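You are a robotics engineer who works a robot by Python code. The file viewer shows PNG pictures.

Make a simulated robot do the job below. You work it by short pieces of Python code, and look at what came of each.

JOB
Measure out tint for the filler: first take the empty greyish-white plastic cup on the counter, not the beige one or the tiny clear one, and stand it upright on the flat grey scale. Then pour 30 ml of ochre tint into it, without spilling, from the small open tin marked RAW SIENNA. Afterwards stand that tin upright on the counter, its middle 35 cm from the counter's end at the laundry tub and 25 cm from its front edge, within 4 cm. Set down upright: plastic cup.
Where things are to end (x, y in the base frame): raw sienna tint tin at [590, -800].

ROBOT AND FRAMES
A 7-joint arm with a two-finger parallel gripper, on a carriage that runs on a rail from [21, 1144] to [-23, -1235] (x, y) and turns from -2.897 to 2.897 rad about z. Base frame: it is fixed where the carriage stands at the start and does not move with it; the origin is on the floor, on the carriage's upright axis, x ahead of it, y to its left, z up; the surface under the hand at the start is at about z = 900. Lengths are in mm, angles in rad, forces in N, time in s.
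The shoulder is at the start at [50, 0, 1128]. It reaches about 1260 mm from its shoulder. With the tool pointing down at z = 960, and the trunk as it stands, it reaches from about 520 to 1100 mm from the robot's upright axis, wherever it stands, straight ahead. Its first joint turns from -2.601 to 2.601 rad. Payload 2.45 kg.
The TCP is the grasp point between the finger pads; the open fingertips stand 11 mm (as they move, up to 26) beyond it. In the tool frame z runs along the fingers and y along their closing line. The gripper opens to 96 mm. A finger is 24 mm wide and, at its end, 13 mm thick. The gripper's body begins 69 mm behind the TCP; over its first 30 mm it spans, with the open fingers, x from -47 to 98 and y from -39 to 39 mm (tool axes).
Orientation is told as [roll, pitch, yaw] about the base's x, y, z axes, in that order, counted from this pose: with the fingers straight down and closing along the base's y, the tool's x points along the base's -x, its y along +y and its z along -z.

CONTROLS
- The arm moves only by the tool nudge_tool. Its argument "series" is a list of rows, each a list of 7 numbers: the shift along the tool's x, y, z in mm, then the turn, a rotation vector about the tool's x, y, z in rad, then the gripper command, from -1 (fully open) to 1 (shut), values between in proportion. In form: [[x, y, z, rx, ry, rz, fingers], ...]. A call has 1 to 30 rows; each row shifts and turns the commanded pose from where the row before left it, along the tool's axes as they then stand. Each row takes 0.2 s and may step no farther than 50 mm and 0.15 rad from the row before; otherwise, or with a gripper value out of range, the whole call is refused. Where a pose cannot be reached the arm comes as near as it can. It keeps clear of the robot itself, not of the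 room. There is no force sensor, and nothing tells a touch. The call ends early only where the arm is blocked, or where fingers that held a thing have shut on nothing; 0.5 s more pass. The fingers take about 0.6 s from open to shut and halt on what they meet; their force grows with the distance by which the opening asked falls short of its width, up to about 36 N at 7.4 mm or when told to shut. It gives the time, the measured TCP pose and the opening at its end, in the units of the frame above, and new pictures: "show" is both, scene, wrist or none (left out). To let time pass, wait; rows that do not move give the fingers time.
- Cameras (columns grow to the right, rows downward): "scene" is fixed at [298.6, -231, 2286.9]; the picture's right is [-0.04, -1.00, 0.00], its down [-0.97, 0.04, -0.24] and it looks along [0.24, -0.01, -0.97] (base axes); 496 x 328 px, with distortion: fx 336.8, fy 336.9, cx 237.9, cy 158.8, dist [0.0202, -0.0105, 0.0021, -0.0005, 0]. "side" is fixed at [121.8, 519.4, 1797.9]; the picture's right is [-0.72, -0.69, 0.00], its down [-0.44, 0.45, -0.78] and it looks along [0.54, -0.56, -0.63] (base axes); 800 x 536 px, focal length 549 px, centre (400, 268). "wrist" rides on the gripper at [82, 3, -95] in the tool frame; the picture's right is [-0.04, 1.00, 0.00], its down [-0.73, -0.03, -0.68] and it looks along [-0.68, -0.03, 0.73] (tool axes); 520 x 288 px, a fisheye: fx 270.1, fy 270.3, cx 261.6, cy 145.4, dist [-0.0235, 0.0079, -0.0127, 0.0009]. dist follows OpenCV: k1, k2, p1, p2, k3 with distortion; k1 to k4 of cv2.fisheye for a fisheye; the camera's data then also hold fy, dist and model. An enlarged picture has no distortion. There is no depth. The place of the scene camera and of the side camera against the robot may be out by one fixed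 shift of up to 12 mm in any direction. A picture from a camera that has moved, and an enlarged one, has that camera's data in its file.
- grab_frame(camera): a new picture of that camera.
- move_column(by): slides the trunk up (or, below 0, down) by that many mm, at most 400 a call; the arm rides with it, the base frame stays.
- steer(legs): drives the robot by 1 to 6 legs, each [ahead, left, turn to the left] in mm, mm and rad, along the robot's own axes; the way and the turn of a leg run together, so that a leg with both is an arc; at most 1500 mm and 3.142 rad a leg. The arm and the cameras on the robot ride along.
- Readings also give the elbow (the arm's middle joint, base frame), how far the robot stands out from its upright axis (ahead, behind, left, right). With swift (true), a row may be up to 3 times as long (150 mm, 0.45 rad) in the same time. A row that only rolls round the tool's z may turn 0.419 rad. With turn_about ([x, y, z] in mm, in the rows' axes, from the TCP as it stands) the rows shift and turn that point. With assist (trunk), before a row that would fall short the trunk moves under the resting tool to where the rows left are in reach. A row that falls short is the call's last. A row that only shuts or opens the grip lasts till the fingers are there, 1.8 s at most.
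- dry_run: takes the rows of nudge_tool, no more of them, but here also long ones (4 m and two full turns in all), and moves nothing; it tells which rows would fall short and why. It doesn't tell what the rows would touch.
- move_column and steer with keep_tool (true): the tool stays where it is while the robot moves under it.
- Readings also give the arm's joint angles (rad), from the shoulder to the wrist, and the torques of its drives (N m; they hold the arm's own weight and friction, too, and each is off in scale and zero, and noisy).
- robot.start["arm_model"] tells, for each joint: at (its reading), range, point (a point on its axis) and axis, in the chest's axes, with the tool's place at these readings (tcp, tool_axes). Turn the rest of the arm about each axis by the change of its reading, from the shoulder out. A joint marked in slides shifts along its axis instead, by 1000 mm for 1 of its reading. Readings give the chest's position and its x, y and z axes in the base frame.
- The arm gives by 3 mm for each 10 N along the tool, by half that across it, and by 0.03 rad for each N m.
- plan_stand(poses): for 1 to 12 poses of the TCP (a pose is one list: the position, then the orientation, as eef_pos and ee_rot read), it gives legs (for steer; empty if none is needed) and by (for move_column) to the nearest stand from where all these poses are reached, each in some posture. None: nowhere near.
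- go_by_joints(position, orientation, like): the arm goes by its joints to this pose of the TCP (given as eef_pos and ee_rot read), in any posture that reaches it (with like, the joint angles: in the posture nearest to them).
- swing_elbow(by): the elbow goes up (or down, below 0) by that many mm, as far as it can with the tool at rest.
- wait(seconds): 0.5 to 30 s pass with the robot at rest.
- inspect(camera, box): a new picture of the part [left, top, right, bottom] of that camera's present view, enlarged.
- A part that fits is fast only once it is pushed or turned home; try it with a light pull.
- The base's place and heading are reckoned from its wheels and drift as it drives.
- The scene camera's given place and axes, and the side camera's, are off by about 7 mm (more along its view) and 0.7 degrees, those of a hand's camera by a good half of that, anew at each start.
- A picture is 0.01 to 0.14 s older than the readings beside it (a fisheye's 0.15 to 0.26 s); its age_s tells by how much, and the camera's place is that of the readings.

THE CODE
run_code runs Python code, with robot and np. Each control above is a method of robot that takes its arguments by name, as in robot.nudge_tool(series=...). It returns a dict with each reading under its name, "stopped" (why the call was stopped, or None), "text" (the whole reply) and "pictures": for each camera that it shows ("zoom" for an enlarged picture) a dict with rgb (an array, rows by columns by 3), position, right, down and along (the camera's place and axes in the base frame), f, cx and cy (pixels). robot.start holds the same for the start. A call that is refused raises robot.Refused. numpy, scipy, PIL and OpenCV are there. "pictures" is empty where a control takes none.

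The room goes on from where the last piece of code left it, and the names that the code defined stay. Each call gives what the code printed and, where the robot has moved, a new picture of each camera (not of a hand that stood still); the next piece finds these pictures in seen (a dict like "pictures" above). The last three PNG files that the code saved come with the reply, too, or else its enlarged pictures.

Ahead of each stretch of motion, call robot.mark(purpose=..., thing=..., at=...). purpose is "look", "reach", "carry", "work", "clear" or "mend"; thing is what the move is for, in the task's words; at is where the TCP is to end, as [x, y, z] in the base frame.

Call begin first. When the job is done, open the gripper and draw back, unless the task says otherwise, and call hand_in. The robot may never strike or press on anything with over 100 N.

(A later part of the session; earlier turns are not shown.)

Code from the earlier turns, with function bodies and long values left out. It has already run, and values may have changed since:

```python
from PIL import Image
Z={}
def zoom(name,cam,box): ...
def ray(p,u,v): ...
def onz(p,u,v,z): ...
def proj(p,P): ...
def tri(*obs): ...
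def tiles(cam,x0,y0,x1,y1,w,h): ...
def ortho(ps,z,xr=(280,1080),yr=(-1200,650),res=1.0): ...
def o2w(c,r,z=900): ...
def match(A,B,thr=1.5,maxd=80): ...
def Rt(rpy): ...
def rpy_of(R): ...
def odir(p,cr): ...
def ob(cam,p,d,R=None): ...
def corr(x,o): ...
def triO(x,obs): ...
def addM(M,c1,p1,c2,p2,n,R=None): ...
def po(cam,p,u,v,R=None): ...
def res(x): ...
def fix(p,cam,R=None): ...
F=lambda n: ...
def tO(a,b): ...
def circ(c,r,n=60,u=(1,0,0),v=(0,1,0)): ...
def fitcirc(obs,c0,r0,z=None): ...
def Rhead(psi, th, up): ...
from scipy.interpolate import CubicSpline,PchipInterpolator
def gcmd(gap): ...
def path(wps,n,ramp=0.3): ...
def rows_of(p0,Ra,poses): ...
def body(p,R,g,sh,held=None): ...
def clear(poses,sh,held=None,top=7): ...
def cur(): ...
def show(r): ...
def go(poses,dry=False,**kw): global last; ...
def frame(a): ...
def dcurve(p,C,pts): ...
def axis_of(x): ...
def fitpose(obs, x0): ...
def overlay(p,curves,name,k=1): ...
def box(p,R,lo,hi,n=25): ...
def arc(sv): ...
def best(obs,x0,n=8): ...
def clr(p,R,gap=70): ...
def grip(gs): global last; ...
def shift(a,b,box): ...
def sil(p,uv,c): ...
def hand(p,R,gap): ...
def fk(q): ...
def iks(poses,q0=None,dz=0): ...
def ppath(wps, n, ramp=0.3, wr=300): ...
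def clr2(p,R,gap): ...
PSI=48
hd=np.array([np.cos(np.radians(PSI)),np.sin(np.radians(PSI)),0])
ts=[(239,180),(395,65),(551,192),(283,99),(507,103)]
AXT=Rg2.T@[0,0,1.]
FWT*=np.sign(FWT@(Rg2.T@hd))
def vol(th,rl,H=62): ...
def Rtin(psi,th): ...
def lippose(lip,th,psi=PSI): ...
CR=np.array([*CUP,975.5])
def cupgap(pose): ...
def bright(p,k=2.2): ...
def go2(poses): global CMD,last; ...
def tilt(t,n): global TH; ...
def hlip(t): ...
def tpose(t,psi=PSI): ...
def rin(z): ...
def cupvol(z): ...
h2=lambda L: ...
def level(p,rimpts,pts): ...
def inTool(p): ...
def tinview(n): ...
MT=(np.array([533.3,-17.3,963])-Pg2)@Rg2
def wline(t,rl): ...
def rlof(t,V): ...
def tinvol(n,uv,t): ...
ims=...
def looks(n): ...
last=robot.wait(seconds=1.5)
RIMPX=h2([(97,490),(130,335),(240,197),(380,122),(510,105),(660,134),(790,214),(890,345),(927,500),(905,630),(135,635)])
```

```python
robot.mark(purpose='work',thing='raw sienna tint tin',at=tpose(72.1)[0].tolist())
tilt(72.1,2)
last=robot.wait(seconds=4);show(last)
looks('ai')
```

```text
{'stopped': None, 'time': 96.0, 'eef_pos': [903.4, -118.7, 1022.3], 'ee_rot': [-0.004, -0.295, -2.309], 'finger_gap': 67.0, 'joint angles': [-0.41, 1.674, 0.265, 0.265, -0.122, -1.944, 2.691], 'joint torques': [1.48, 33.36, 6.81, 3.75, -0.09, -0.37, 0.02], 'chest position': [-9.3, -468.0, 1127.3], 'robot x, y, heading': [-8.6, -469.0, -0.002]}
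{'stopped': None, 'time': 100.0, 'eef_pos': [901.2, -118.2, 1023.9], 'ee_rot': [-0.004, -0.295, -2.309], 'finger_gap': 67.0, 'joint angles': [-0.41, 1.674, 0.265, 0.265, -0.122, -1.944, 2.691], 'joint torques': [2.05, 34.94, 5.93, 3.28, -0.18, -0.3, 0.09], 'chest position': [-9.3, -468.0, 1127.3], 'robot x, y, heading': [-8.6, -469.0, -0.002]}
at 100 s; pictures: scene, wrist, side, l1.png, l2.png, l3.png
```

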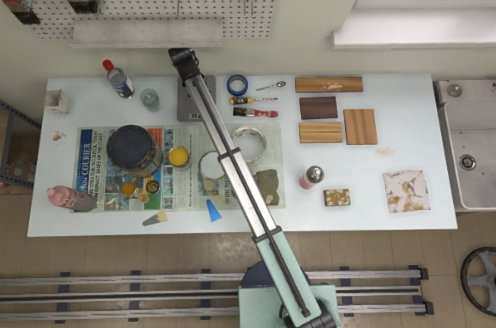

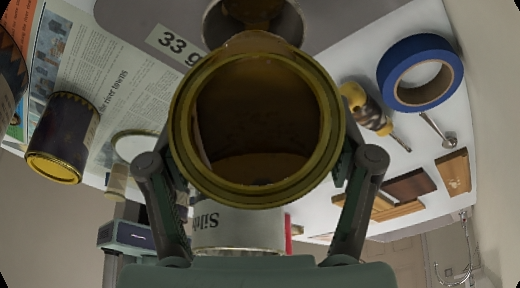

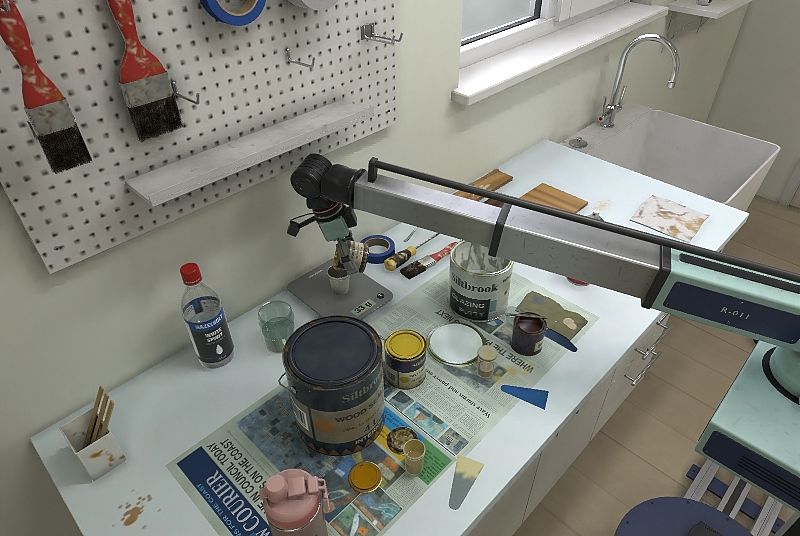

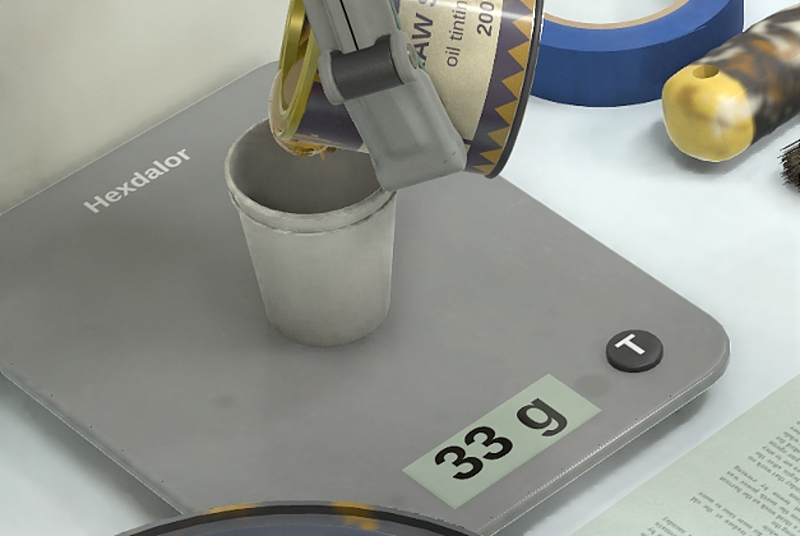

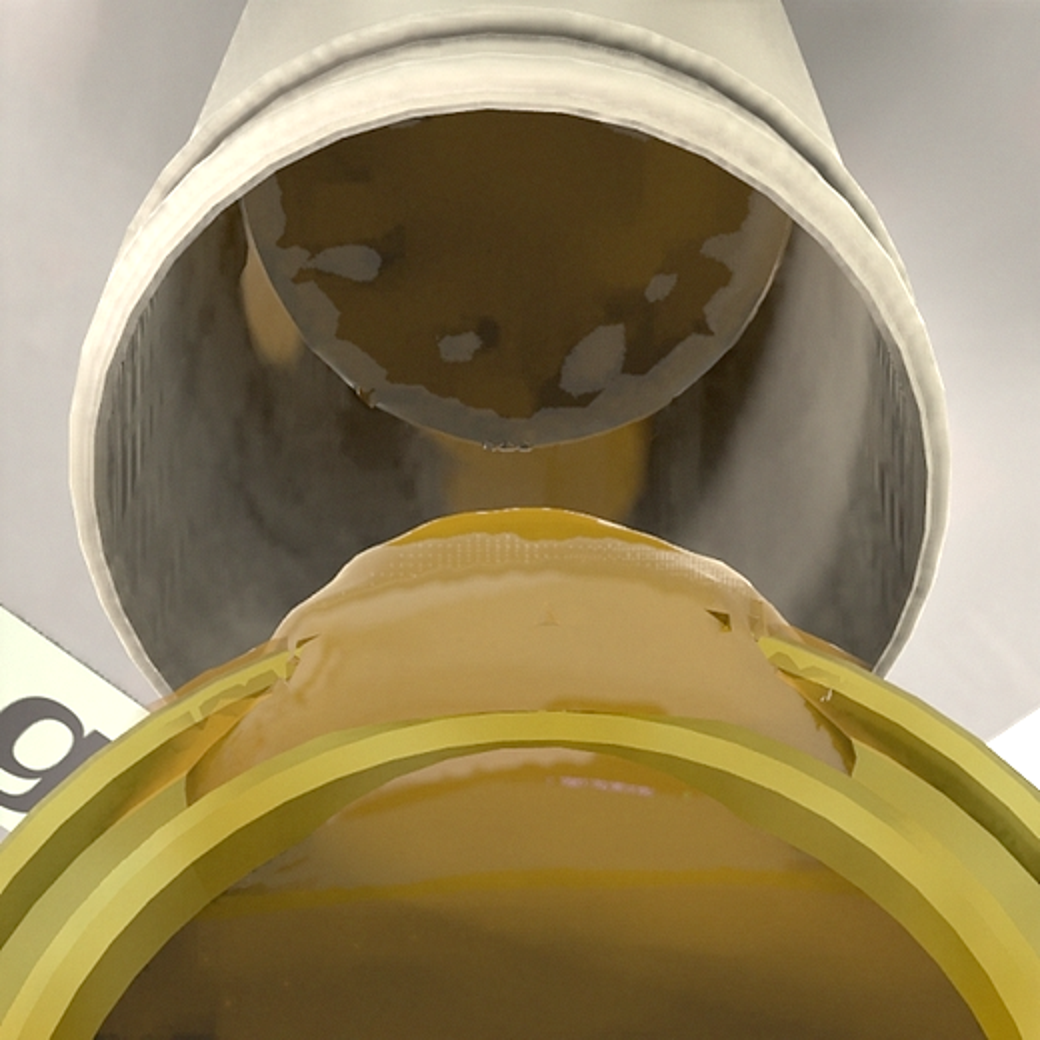

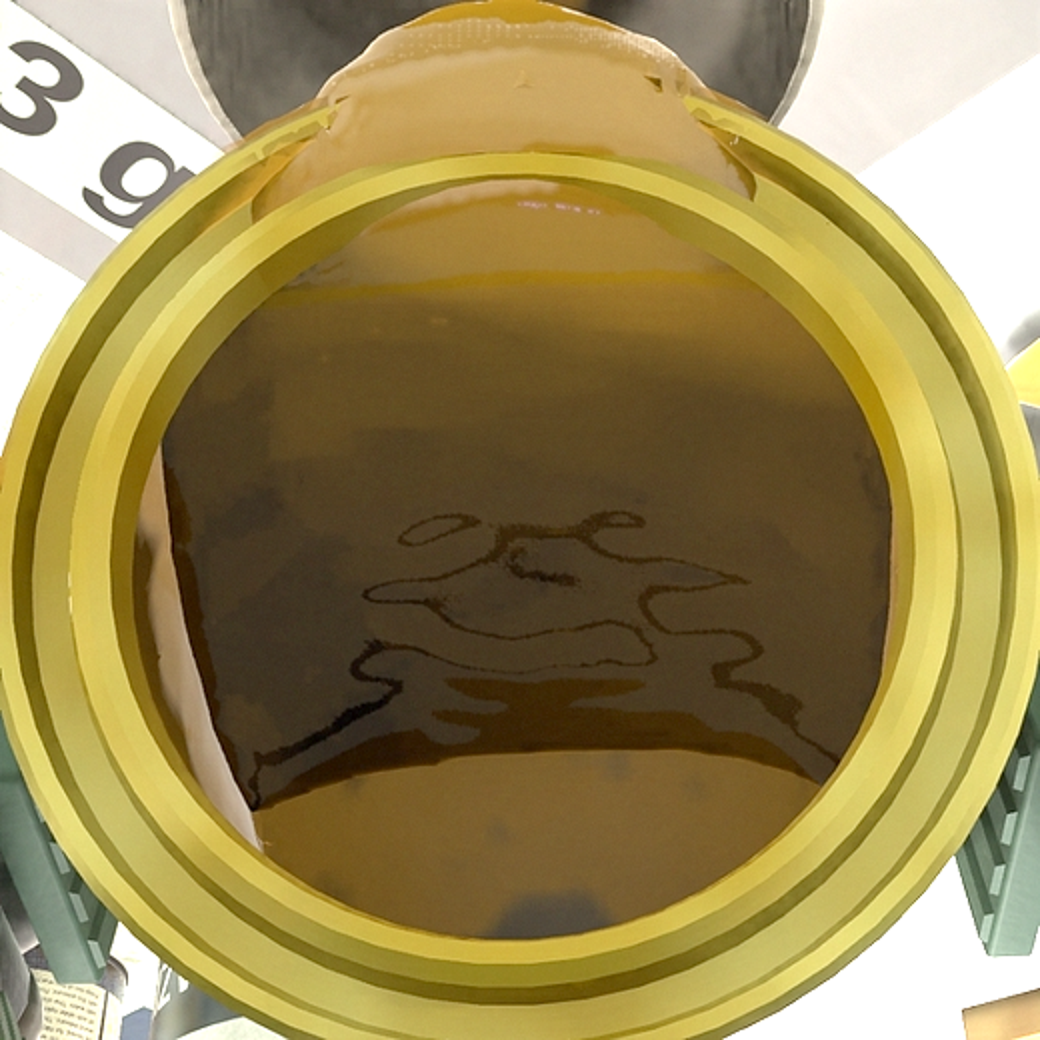

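```python
TT=[0,15,30,45,55,65,74,80];fF=PchipInterpolator(TT,[2,8,13,10,8,8,8,8]);fH=PchipInterpolator(TT,[80,76,66,49,35,hlip(65),hlip(74),hlip(80)])
def bpose(t,psi=PSI): return lippose(CR+float(fF(t))*hd+[0,0,float(fH(t))],t,psi)
seq=[73,73.7,73.7,72.6,70,66.5,62.5,58.5,54.5,50,45,40,35,30,24.5,19,13.5,8.5,4.5,1.5,0]
PM=[bpose(t) for t in seq];print([cupgap(q) for q in PM])
robot.mark(purpose='work',thing='raw sienna tint tin',at=PM[-1][0].tolist())
go2(PM);TH=0
zoom('aj_side','side',[300,215,400,320]);zoom('aj_wrist','wrist',[120,10,400,260])
```

```text
[np.float64(7.9), np.float64(7.9), np.float64(7.9), np.float64(7.9), np.float64(7.9), np.float64(7.9), np.float64(8.0), np.float64(8.2), np.float64(8.5), np.float64(9.0), np.float64(8.3), np.float64(6.4), np.float64(8.2), np.float64(11.1), np.float64(13.2), np.float64(14.6), np.float64(15.1), np.float64(15.3), np.float64(15.4), np.float64(15.2), np.float64(15.0)]
{'stopped': None, 'time': 104.6, 'eef_pos': [899.9, -120.8, 1027.8], 'ee_rot': [-0.011, 0.958, -2.308], 'finger_gap': 67.0, 'joint angles': [-0.278, 1.602, 0.155, 0.155, 0.635, -0.834, 2.339], 'joint torques': [1.16, 28.37, 3.1, 0.71, 0.86, 1.26, 0.06], 'chest position': [-9.3, -468.0, 1127.3], 'robot x, y, heading': [-8.6, -469.0, -0.002]}
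aj_side (536, 800, 3) {'position': array([ 121.8,  519.4, 1797.9]), 'right': array([-0.72 , -0.694,  0.   ]), 'down': array([-0.437,  0.453, -0.777]), 'along': array([ 0.539, -0.559, -0.63 ]), 'f': 2802.4, 'cx': 655.2, 'cy': 270.6, 'age_s': 0.075}
aj_wrist (520, 520, 3) {'position': array([ 881.3, -146.5, 1151.3]), 'right': array([ 0.731, -0.681, -0.04 ]), 'down': array([-0.673, -0.71 , -0.209]), 'along': array([ 0.115,  0.18 , -0.977]), 'f': 404.3, 'cx': 263.5, 'cy': 282.7, 'age_s': 0.235}
at 105 s; pictures: scene, wrist, side, 215_zoom.png, 216_zoom.png
```

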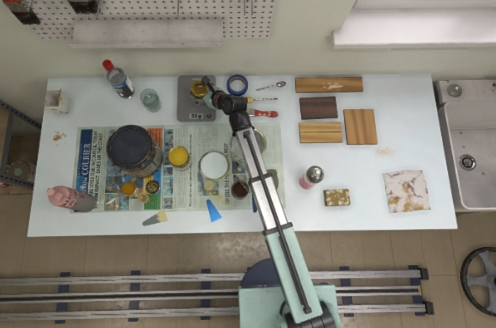

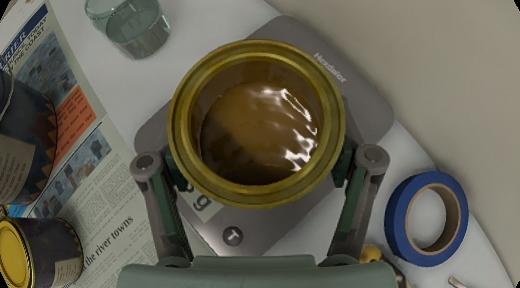

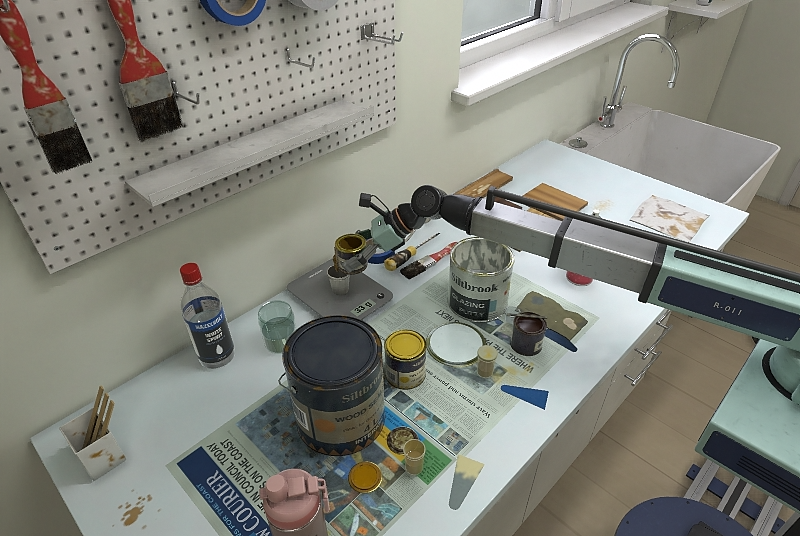

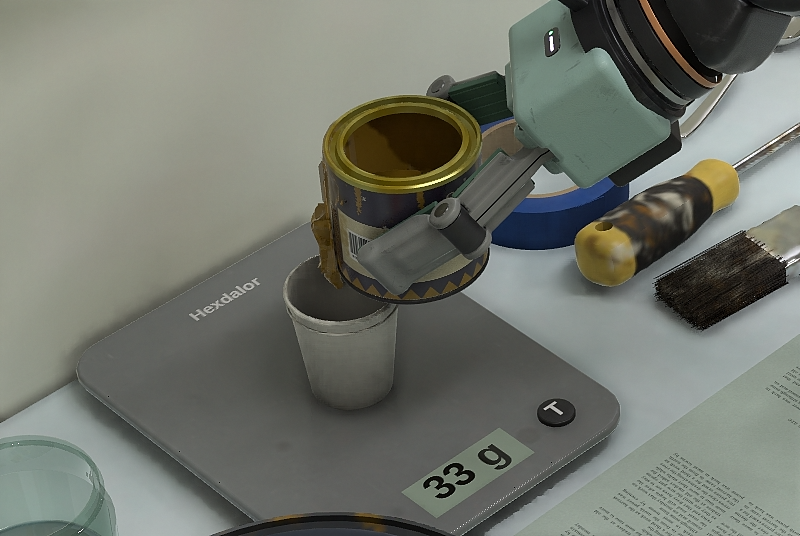

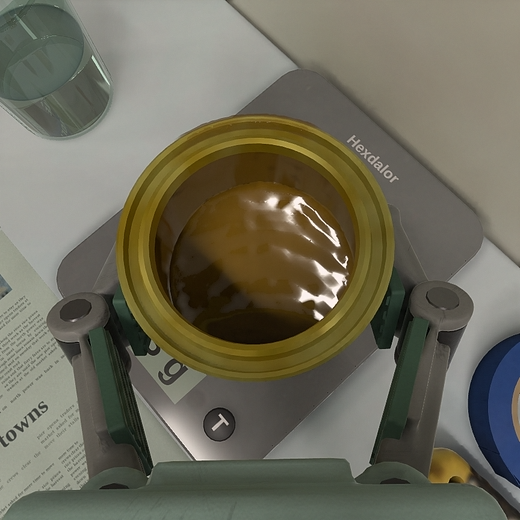

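```python
last=robot.wait(seconds=3);show(last)
zoom('ak_side','side',[305,225,395,320]);zoom('ak_wrist','wrist',[120,10,400,260]);zoom('ak_scene','scene',[172,72,226,124])
```

```text
{'stopped': None, 'time': 110.0, 'eef_pos': [899.7, -120.7, 1027.6], 'ee_rot': [-0.011, 0.958, -2.308], 'finger_gap': 67.0, 'joint angles': [-0.278, 1.602, 0.155, 0.155, 0.635, -0.834, 2.339], 'joint torques': [2.09, 28.01, 2.45, 0.1, 0.88, 1.14, 0.22], 'chest position': [-9.3, -468.0, 1127.3], 'robot x, y, heading': [-8.6, -469.0, -0.002]}
ak_side (536, 800, 3) {'position': array([ 121.8,  519.4, 1797.9]), 'right': array([-0.72 , -0.694,  0.   ]), 'down': array([-0.437,  0.453, -0.777]), 'along': array([ 0.539, -0.559, -0.63 ]), 'f': 3097.4, 'cx': 682.1, 'cy': 242.6, 'age_s': 0.075}
ak_wrist (520, 520, 3) {'position': array([ 881.3, -146.4, 1151.1]), 'right': array([ 0.731, -0.681, -0.04 ]), 'down': array([-0.673, -0.71 , -0.209]), 'along': array([ 0.114,  0.179, -0.977]), 'f': 404.3, 'cx': 263.5, 'cy': 282.7, 'age_s': 0.205}
ak_scene (324, 496, 3) {'position': array([ 298.6, -231. , 2286.9]), 'right': array([-0.041, -0.999,  0.   ]), 'down': array([-0.971,  0.04 , -0.237]), 'along': array([ 0.237, -0.01 , -0.971]), 'f': 2099.0, 'cx': 490.1, 'cy': 541.1, 'age_s': 0.076}
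at 110 s; pictures: scene, wrist, side, 219_zoom.png, 220_zoom.png, 221_zoom.png
```

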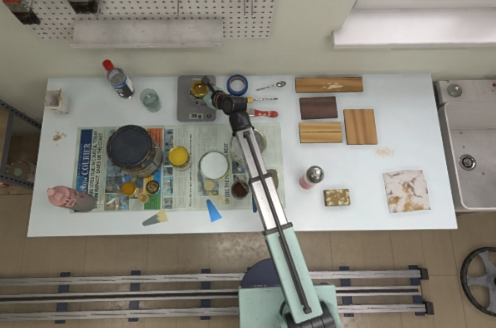

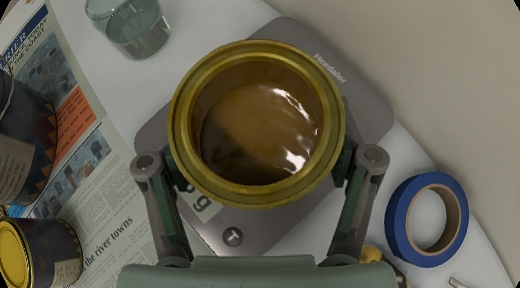

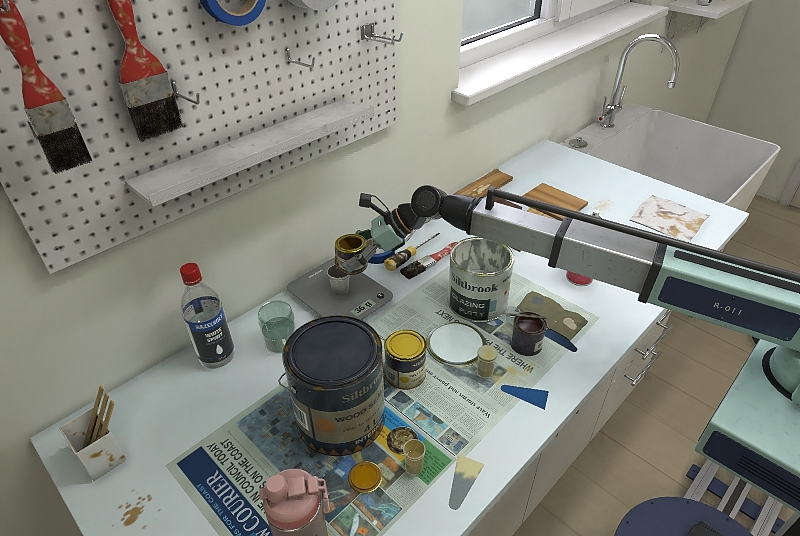

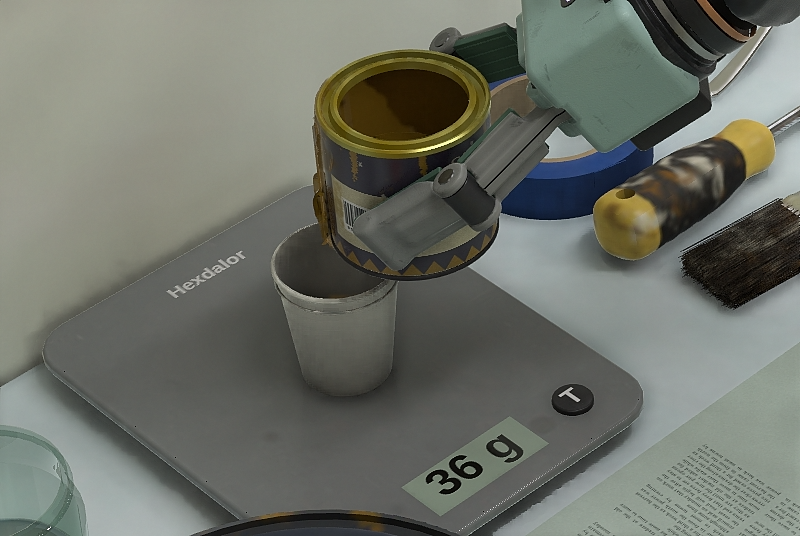

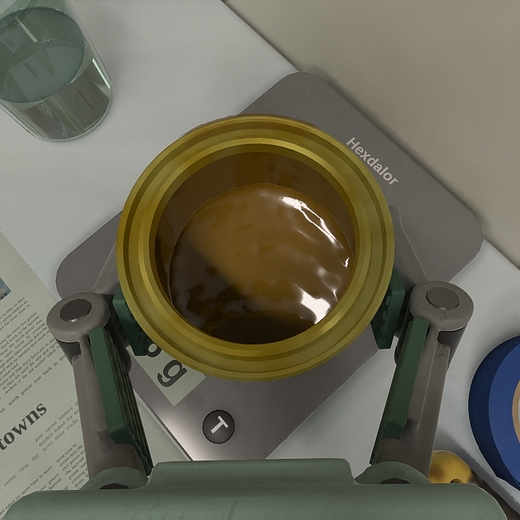

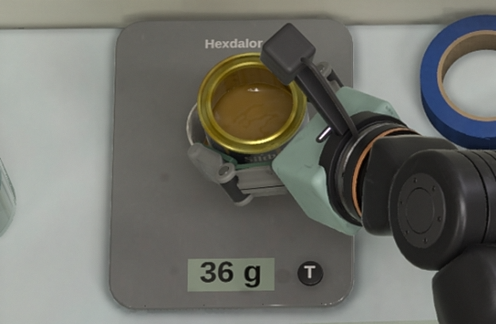

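```python
zoom('al_side','side',[322,228,378,296]);zoom('al_wrist','wrist',[182,52,332,198]);zoom('al_scene','scene',[184,77,216,103])
Image.fromarray(bright(Z['al_side'],2.2)['rgb'][:,150:650]).resize((1000,1072),Image.BICUBIC).save('l1.png')
Image.fromarray(bright(Z['al_wrist'],2.2)['rgb']).resize((1040,1040),Image.BICUBIC).save('l2.png')
Image.fromarray(bright(Z['al_scene'],1.5)['rgb']).resize((1488,972),Image.BICUBIC).save('l3.png')
```

```text
al_side (536, 800, 3) {'position': array([ 121.8,  519.4, 1797.9]), 'right': array([-0.72 , -0.694,  0.   ]), 'down': array([-0.437,  0.453, -0.777]), 'along': array([ 0.539, -0.559, -0.63 ]), 'f': 4327.3, 'cx': 794.1, 'cy': 315.3, 'age_s': 0.075}
al_wrist (520, 520, 3) {'position': array([ 881.3, -146.4, 1151.1]), 'right': array([ 0.731, -0.681, -0.04 ]), 'down': array([-0.673, -0.71 , -0.209]), 'along': array([ 0.114,  0.179, -0.977]), 'f': 870.0, 'cx': 276.7, 'cy': 333.6, 'age_s': 0.205}
al_scene (324, 496, 3) {'position': array([ 298.6, -231. , 2286.9]), 'right': array([-0.041, -0.999,  0.   ]), 'down': array([-0.971,  0.04 , -0.237]), 'along': array([ 0.237, -0.01 , -0.971]), 'f': 4198.0, 'cx': 719.9, 'cy': 1019.3, 'age_s': 0.076}
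at 110 s; pictures: l1.png, l2.png, l3.png
```

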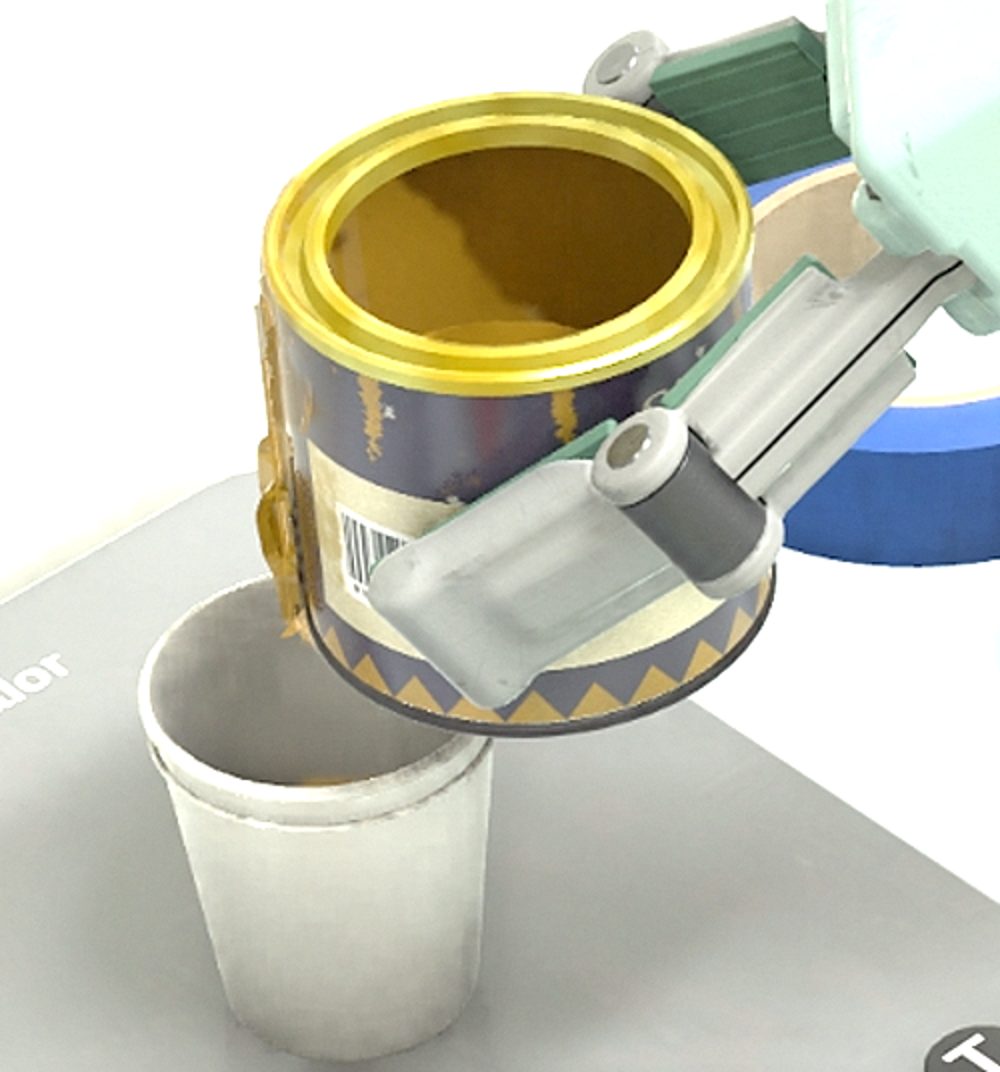

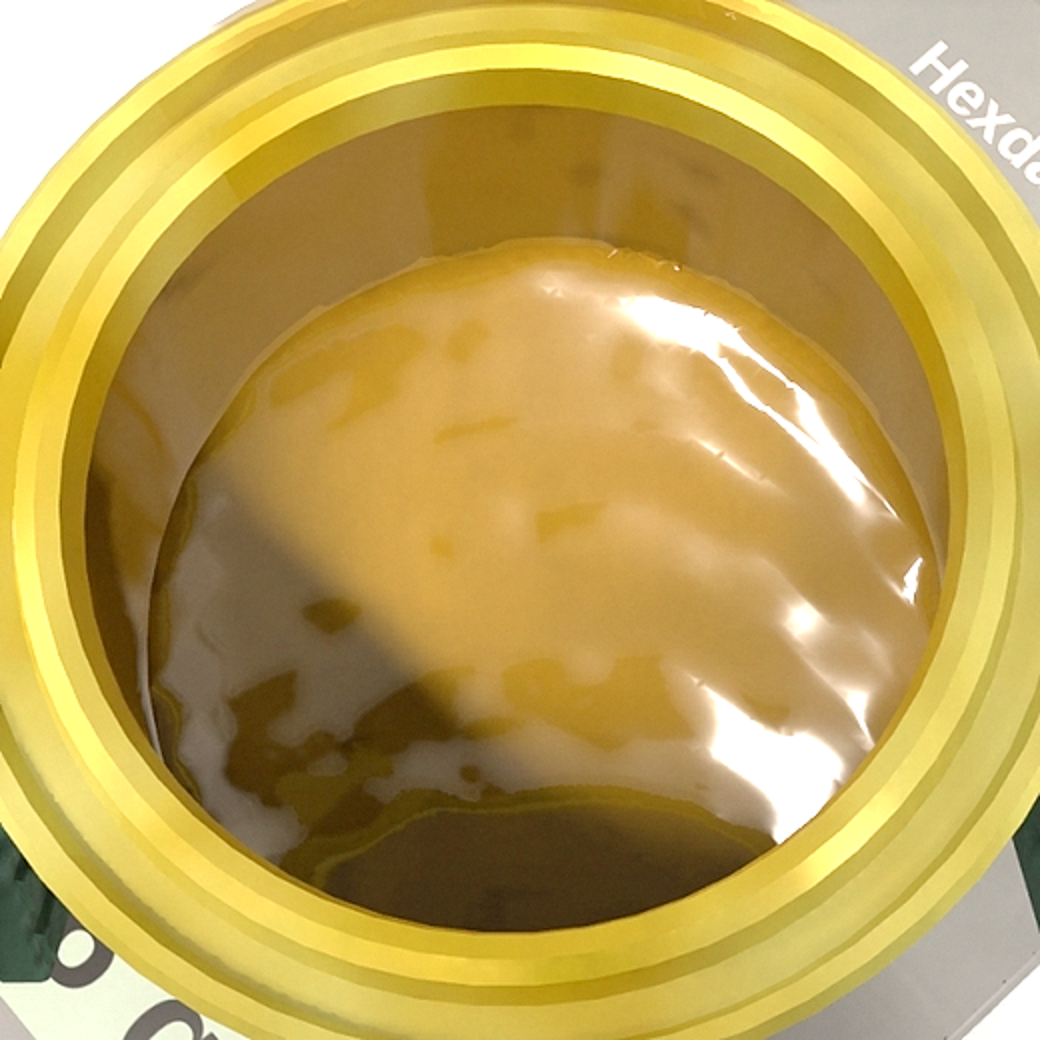

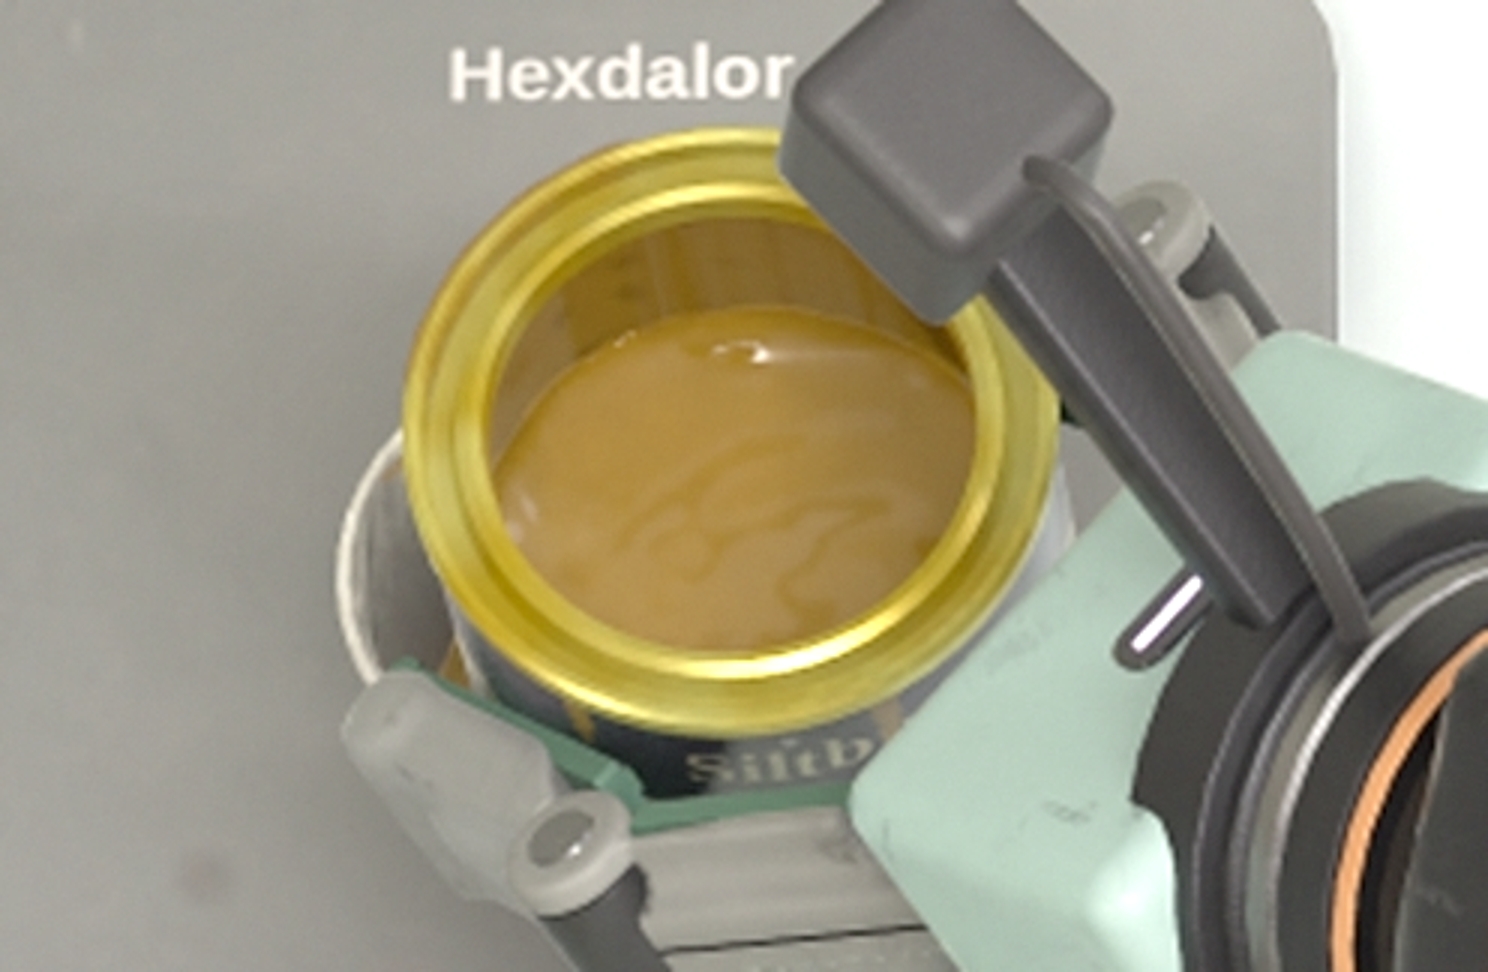

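```python
def wall(p,mouth,zm,pts,r=32.6,rm=25.4):
    c,e=fitcirc([(p,mouth)],list(onz(p,*np.mean(mouth,0),zm)),rm,z=zm);out=[]
    C=np.array([c[0],c[1],zm])
    for uv in pts:
        o,d=ray(p,*uv);o=o-C;A=d[:2]@d[:2];B=o[:2]@d[:2];t=(-B+np.sqrt(B*B-A*(o[:2]@o[:2]-r*r)))/A;X=o+t*d
        out.append((round(X@hd,1),round(X@[-hd[1],hd[0],0],1),round(-X[2],1)))
    print(c,e,'(u,v,depth)',np.array(out).tolist())
p1,R1=cur();zm=(p1+R1@MT)[2]
print('before')
wall(F('w_wrist'),[(154,250),(255,152),(357,247),(255,345)],963,[(163,275),(172,237),(200,203),(255,185),(325,208),(354,245)])
wall(F('tin2_side'),ts,964,[(283,205),(320,182),(395,170),(475,195),(504,222)],rm=34.5)
print('after')
wall(F('al_wrist'),h2([(85,520),(520,104),(947,515),(510,933),(210,226),(820,222),(215,815),(820,810)]),zm,h2([(158,750),(148,640),(180,480),(250,365),(370,283),(540,237),(700,280),(830,355),(900,460),(938,570)]))
sd=lambda L:[(150+a/2,b/2) for a,b in L]
wall(F('al_side'),sd([(265,255),(520,91),(755,232),(340,145),(685,128)]),zm+1,sd([(428,335),(460,324),(510,320),(550,324),(580,330)]),rm=34.5)
s3=lambda L:[(a/3,b/3) for a,b in L]
wall(F('al_scene'),s3([(407,435),(720,127),(1060,425),(730,736),(505,210),(500,645),(965,648)]),zm,s3([(497,470),(550,383),(640,328),(750,307),(860,324),(960,372)]),rm=34.5)
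level(F('al_side'),sd([(149,690),(175,635),(240,593),(180,748),(240,777),(310,786),(390,770),(450,740)]),sd([(325,780)]));
```

```text
before
[533.3 -17.3 963.   25.5] 0.1 (u,v,depth) [[0.8, 32.6, 32.5], [13.7, 29.6, 31.5], [25.6, 20.2, 31.5], [32.6, 1.3, 33.8], [23.3, -22.8, 34.7], [8.9, -31.4, 32.6]]
[536.4 -20.8 964.   34.5] 0.54 (u,v,depth) [[21.3, -24.7, 35.7], [12.0, -30.3, 35.3], [-5.6, -32.1, 34.9], [-23.0, -23.1, 34.5], [-28.6, -15.7, 35.5]]
after
[ 899.2 -118.3 1054.9   25.7] 0.23 (u,v,depth) [[-7.8, 31.6, 39.7], [1.3, 32.6, 39.1], [14.0, 29.4, 36.1], [22.8, 23.3, 33.7], [29.7, 13.4, 33.8], [32.6, -0.7, 32.6], [29.5, -13.8, 35.3], [22.1, -24.0, 34.2], [13.9, -29.5, 36.9], [5.0, -32.2, 38.5]]
[ 899.6 -119.9 1055.9   34.6] 0.44 (u,v,depth) [[14.7, -29.1, 39.0], [10.0, -31.0, 38.7], [2.7, -32.5, 39.5], [-3.1, -32.4, 40.6], [-7.5, -31.7, 41.5]]
[ 900.5 -120.7 1054.9   35. ] 0.51 (u,v,depth) [[31.2, 9.4, 37.4], [32.6, -1.2, 34.7], [30.0, -12.8, 36.0], [23.1, -23.0, 37.7], [13.3, -29.8, 39.5], [1.2, -32.6, 39.6]]
rim [923.1 -95.8 975.5  24.6] 0.37 levels [938.] ml 24.3
at 110 s; pictures: none, as the robot has not moved
```

```python
seq=[1,3,6,9,11.5,13.5,15.5,17.5,19.5,21.5,23.5,25.5,27.5,30,33,36.5,40,44,48,52,55.5,58.5,60.5,61.6,62]
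PM=[bpose(t) for t in seq]
robot.mark(purpose='work',thing='raw sienna tint tin',at=bpose(73.6)[0].tolist())
go2(PM);TH=62
looks('am')
```

```text
{'stopped': None, 'time': 115.5, 'eef_pos': [897.7, -120.4, 1023.1], 'ee_rot': [-0.005, -0.126, -2.307], 'finger_gap': 67.0, 'joint angles': [-0.393, 1.686, 0.248, 0.248, -0.049, -1.801, 2.695], 'joint torques': [1.48, 34.43, 6.75, 2.95, 0.0, -0.19, 0.06], 'chest position': [-9.3, -468.0, 1127.3], 'robot x, y, heading': [-8.6, -469.0, -0.002]}
at 116 s; pictures: scene, wrist, side, l1.png, l2.png, l3.png
```

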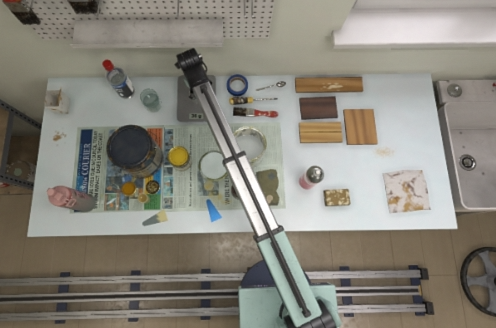

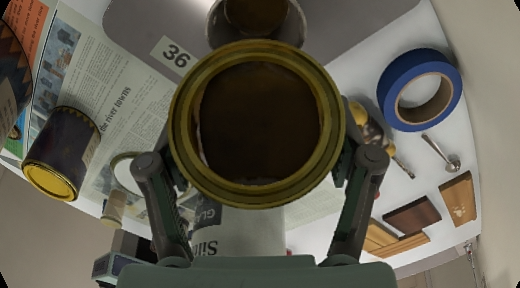

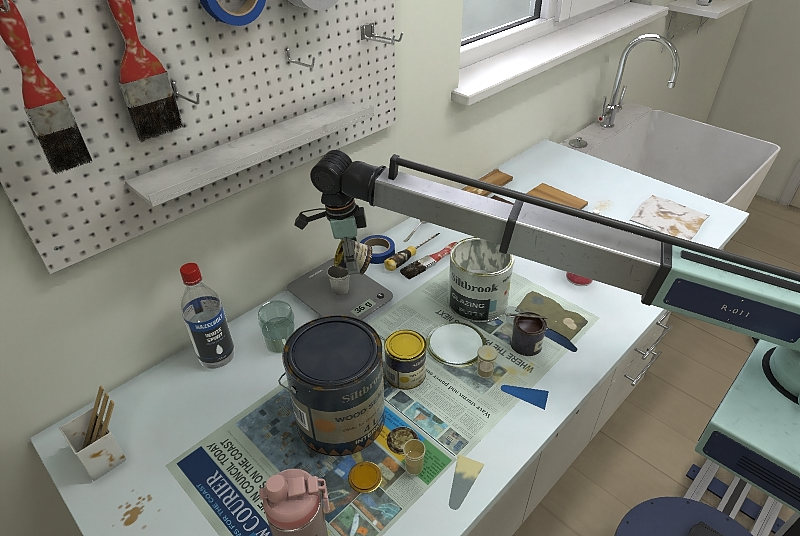

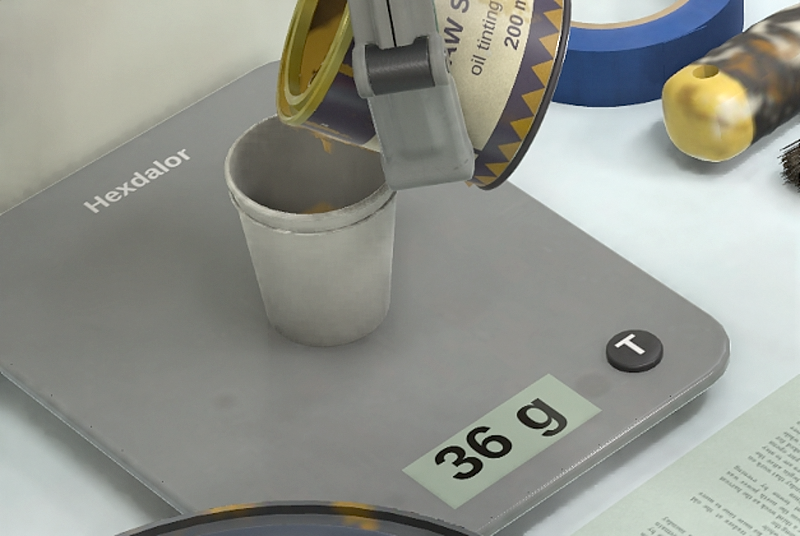

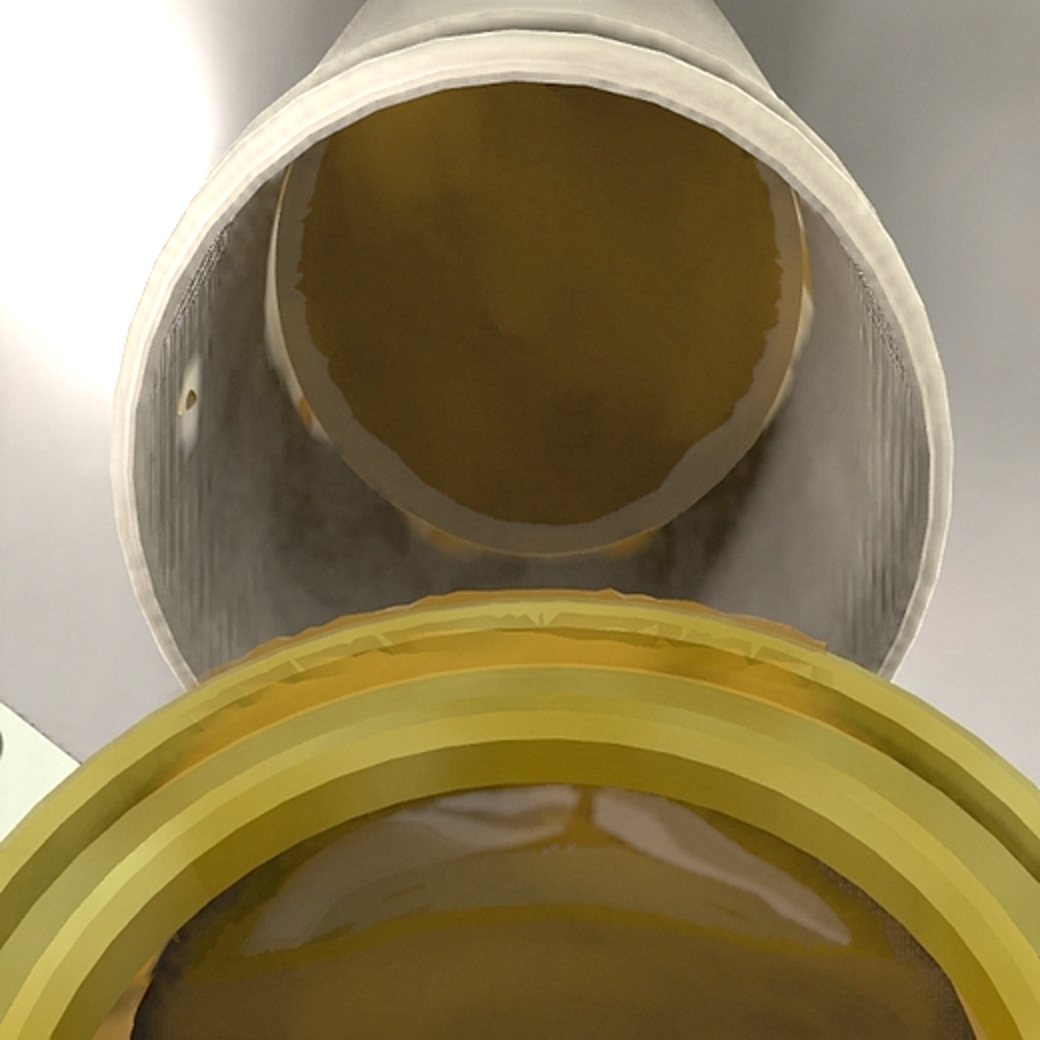

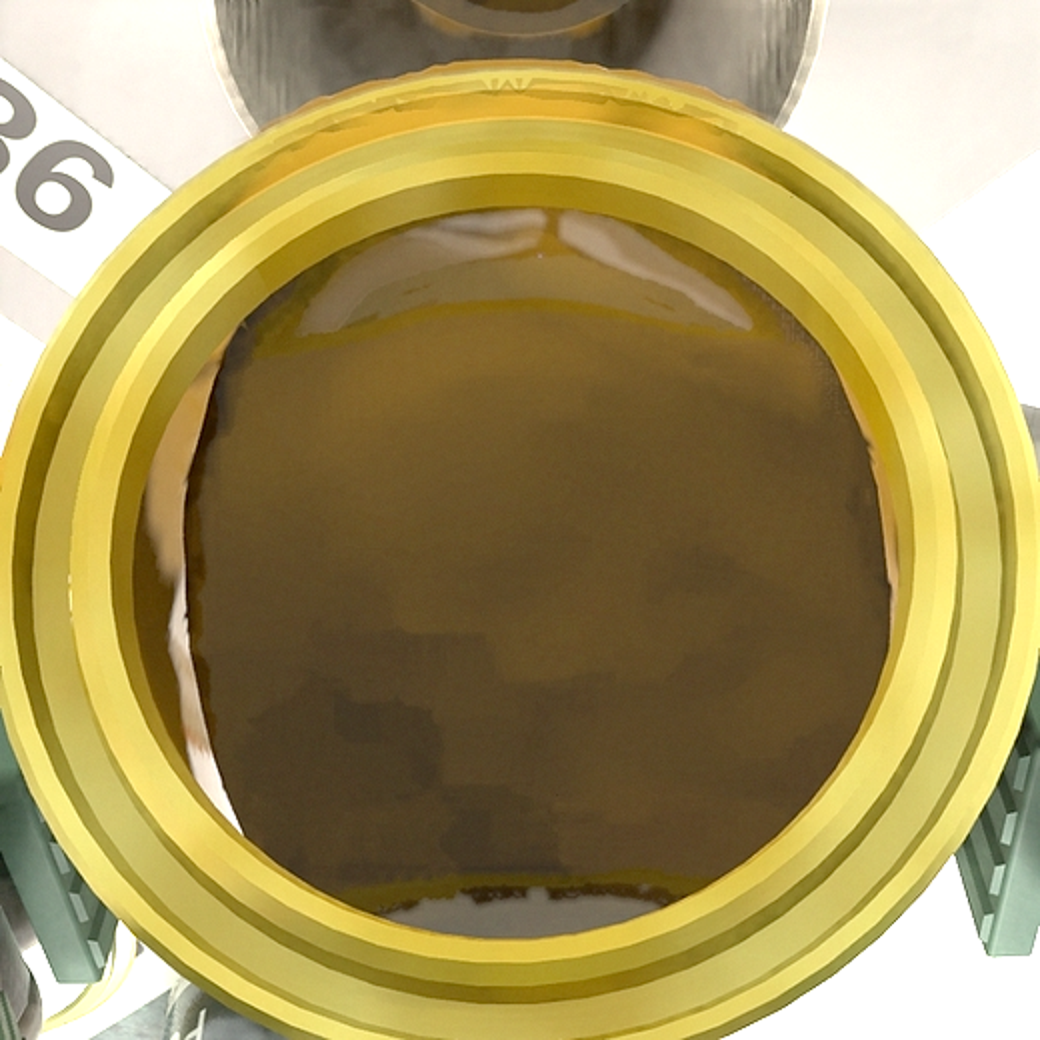

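```python
level(F('amc_wrist'),h2([(131,470),(160,325),(270,185),(400,103),(530,81),(670,108),(800,200),(895,335),(932,480),(915,610),(160,615)]),h2([(335,450),(400,510),(470,545),(540,555),(610,545),(680,512),(745,450)]))
looks('an')
Image.fromarray(np.hstack([overlay(tinview('ant_wrist'),[wline(62.5,rlof(62.5,V)) for V in(64,74)],None),overlay(tinview('aa_wrist'),[wline(61.4,rlof(61.4,95))],None)])).save('l3.png')
```

```text
rim [917.4 -95.2 975.5  25.9] 0.29 levels [936.  935.9 936.1 936.  936.  935.9 935.8] ml 21.6
at 116 s; pictures: l1.png, l2.png, l3.png
```

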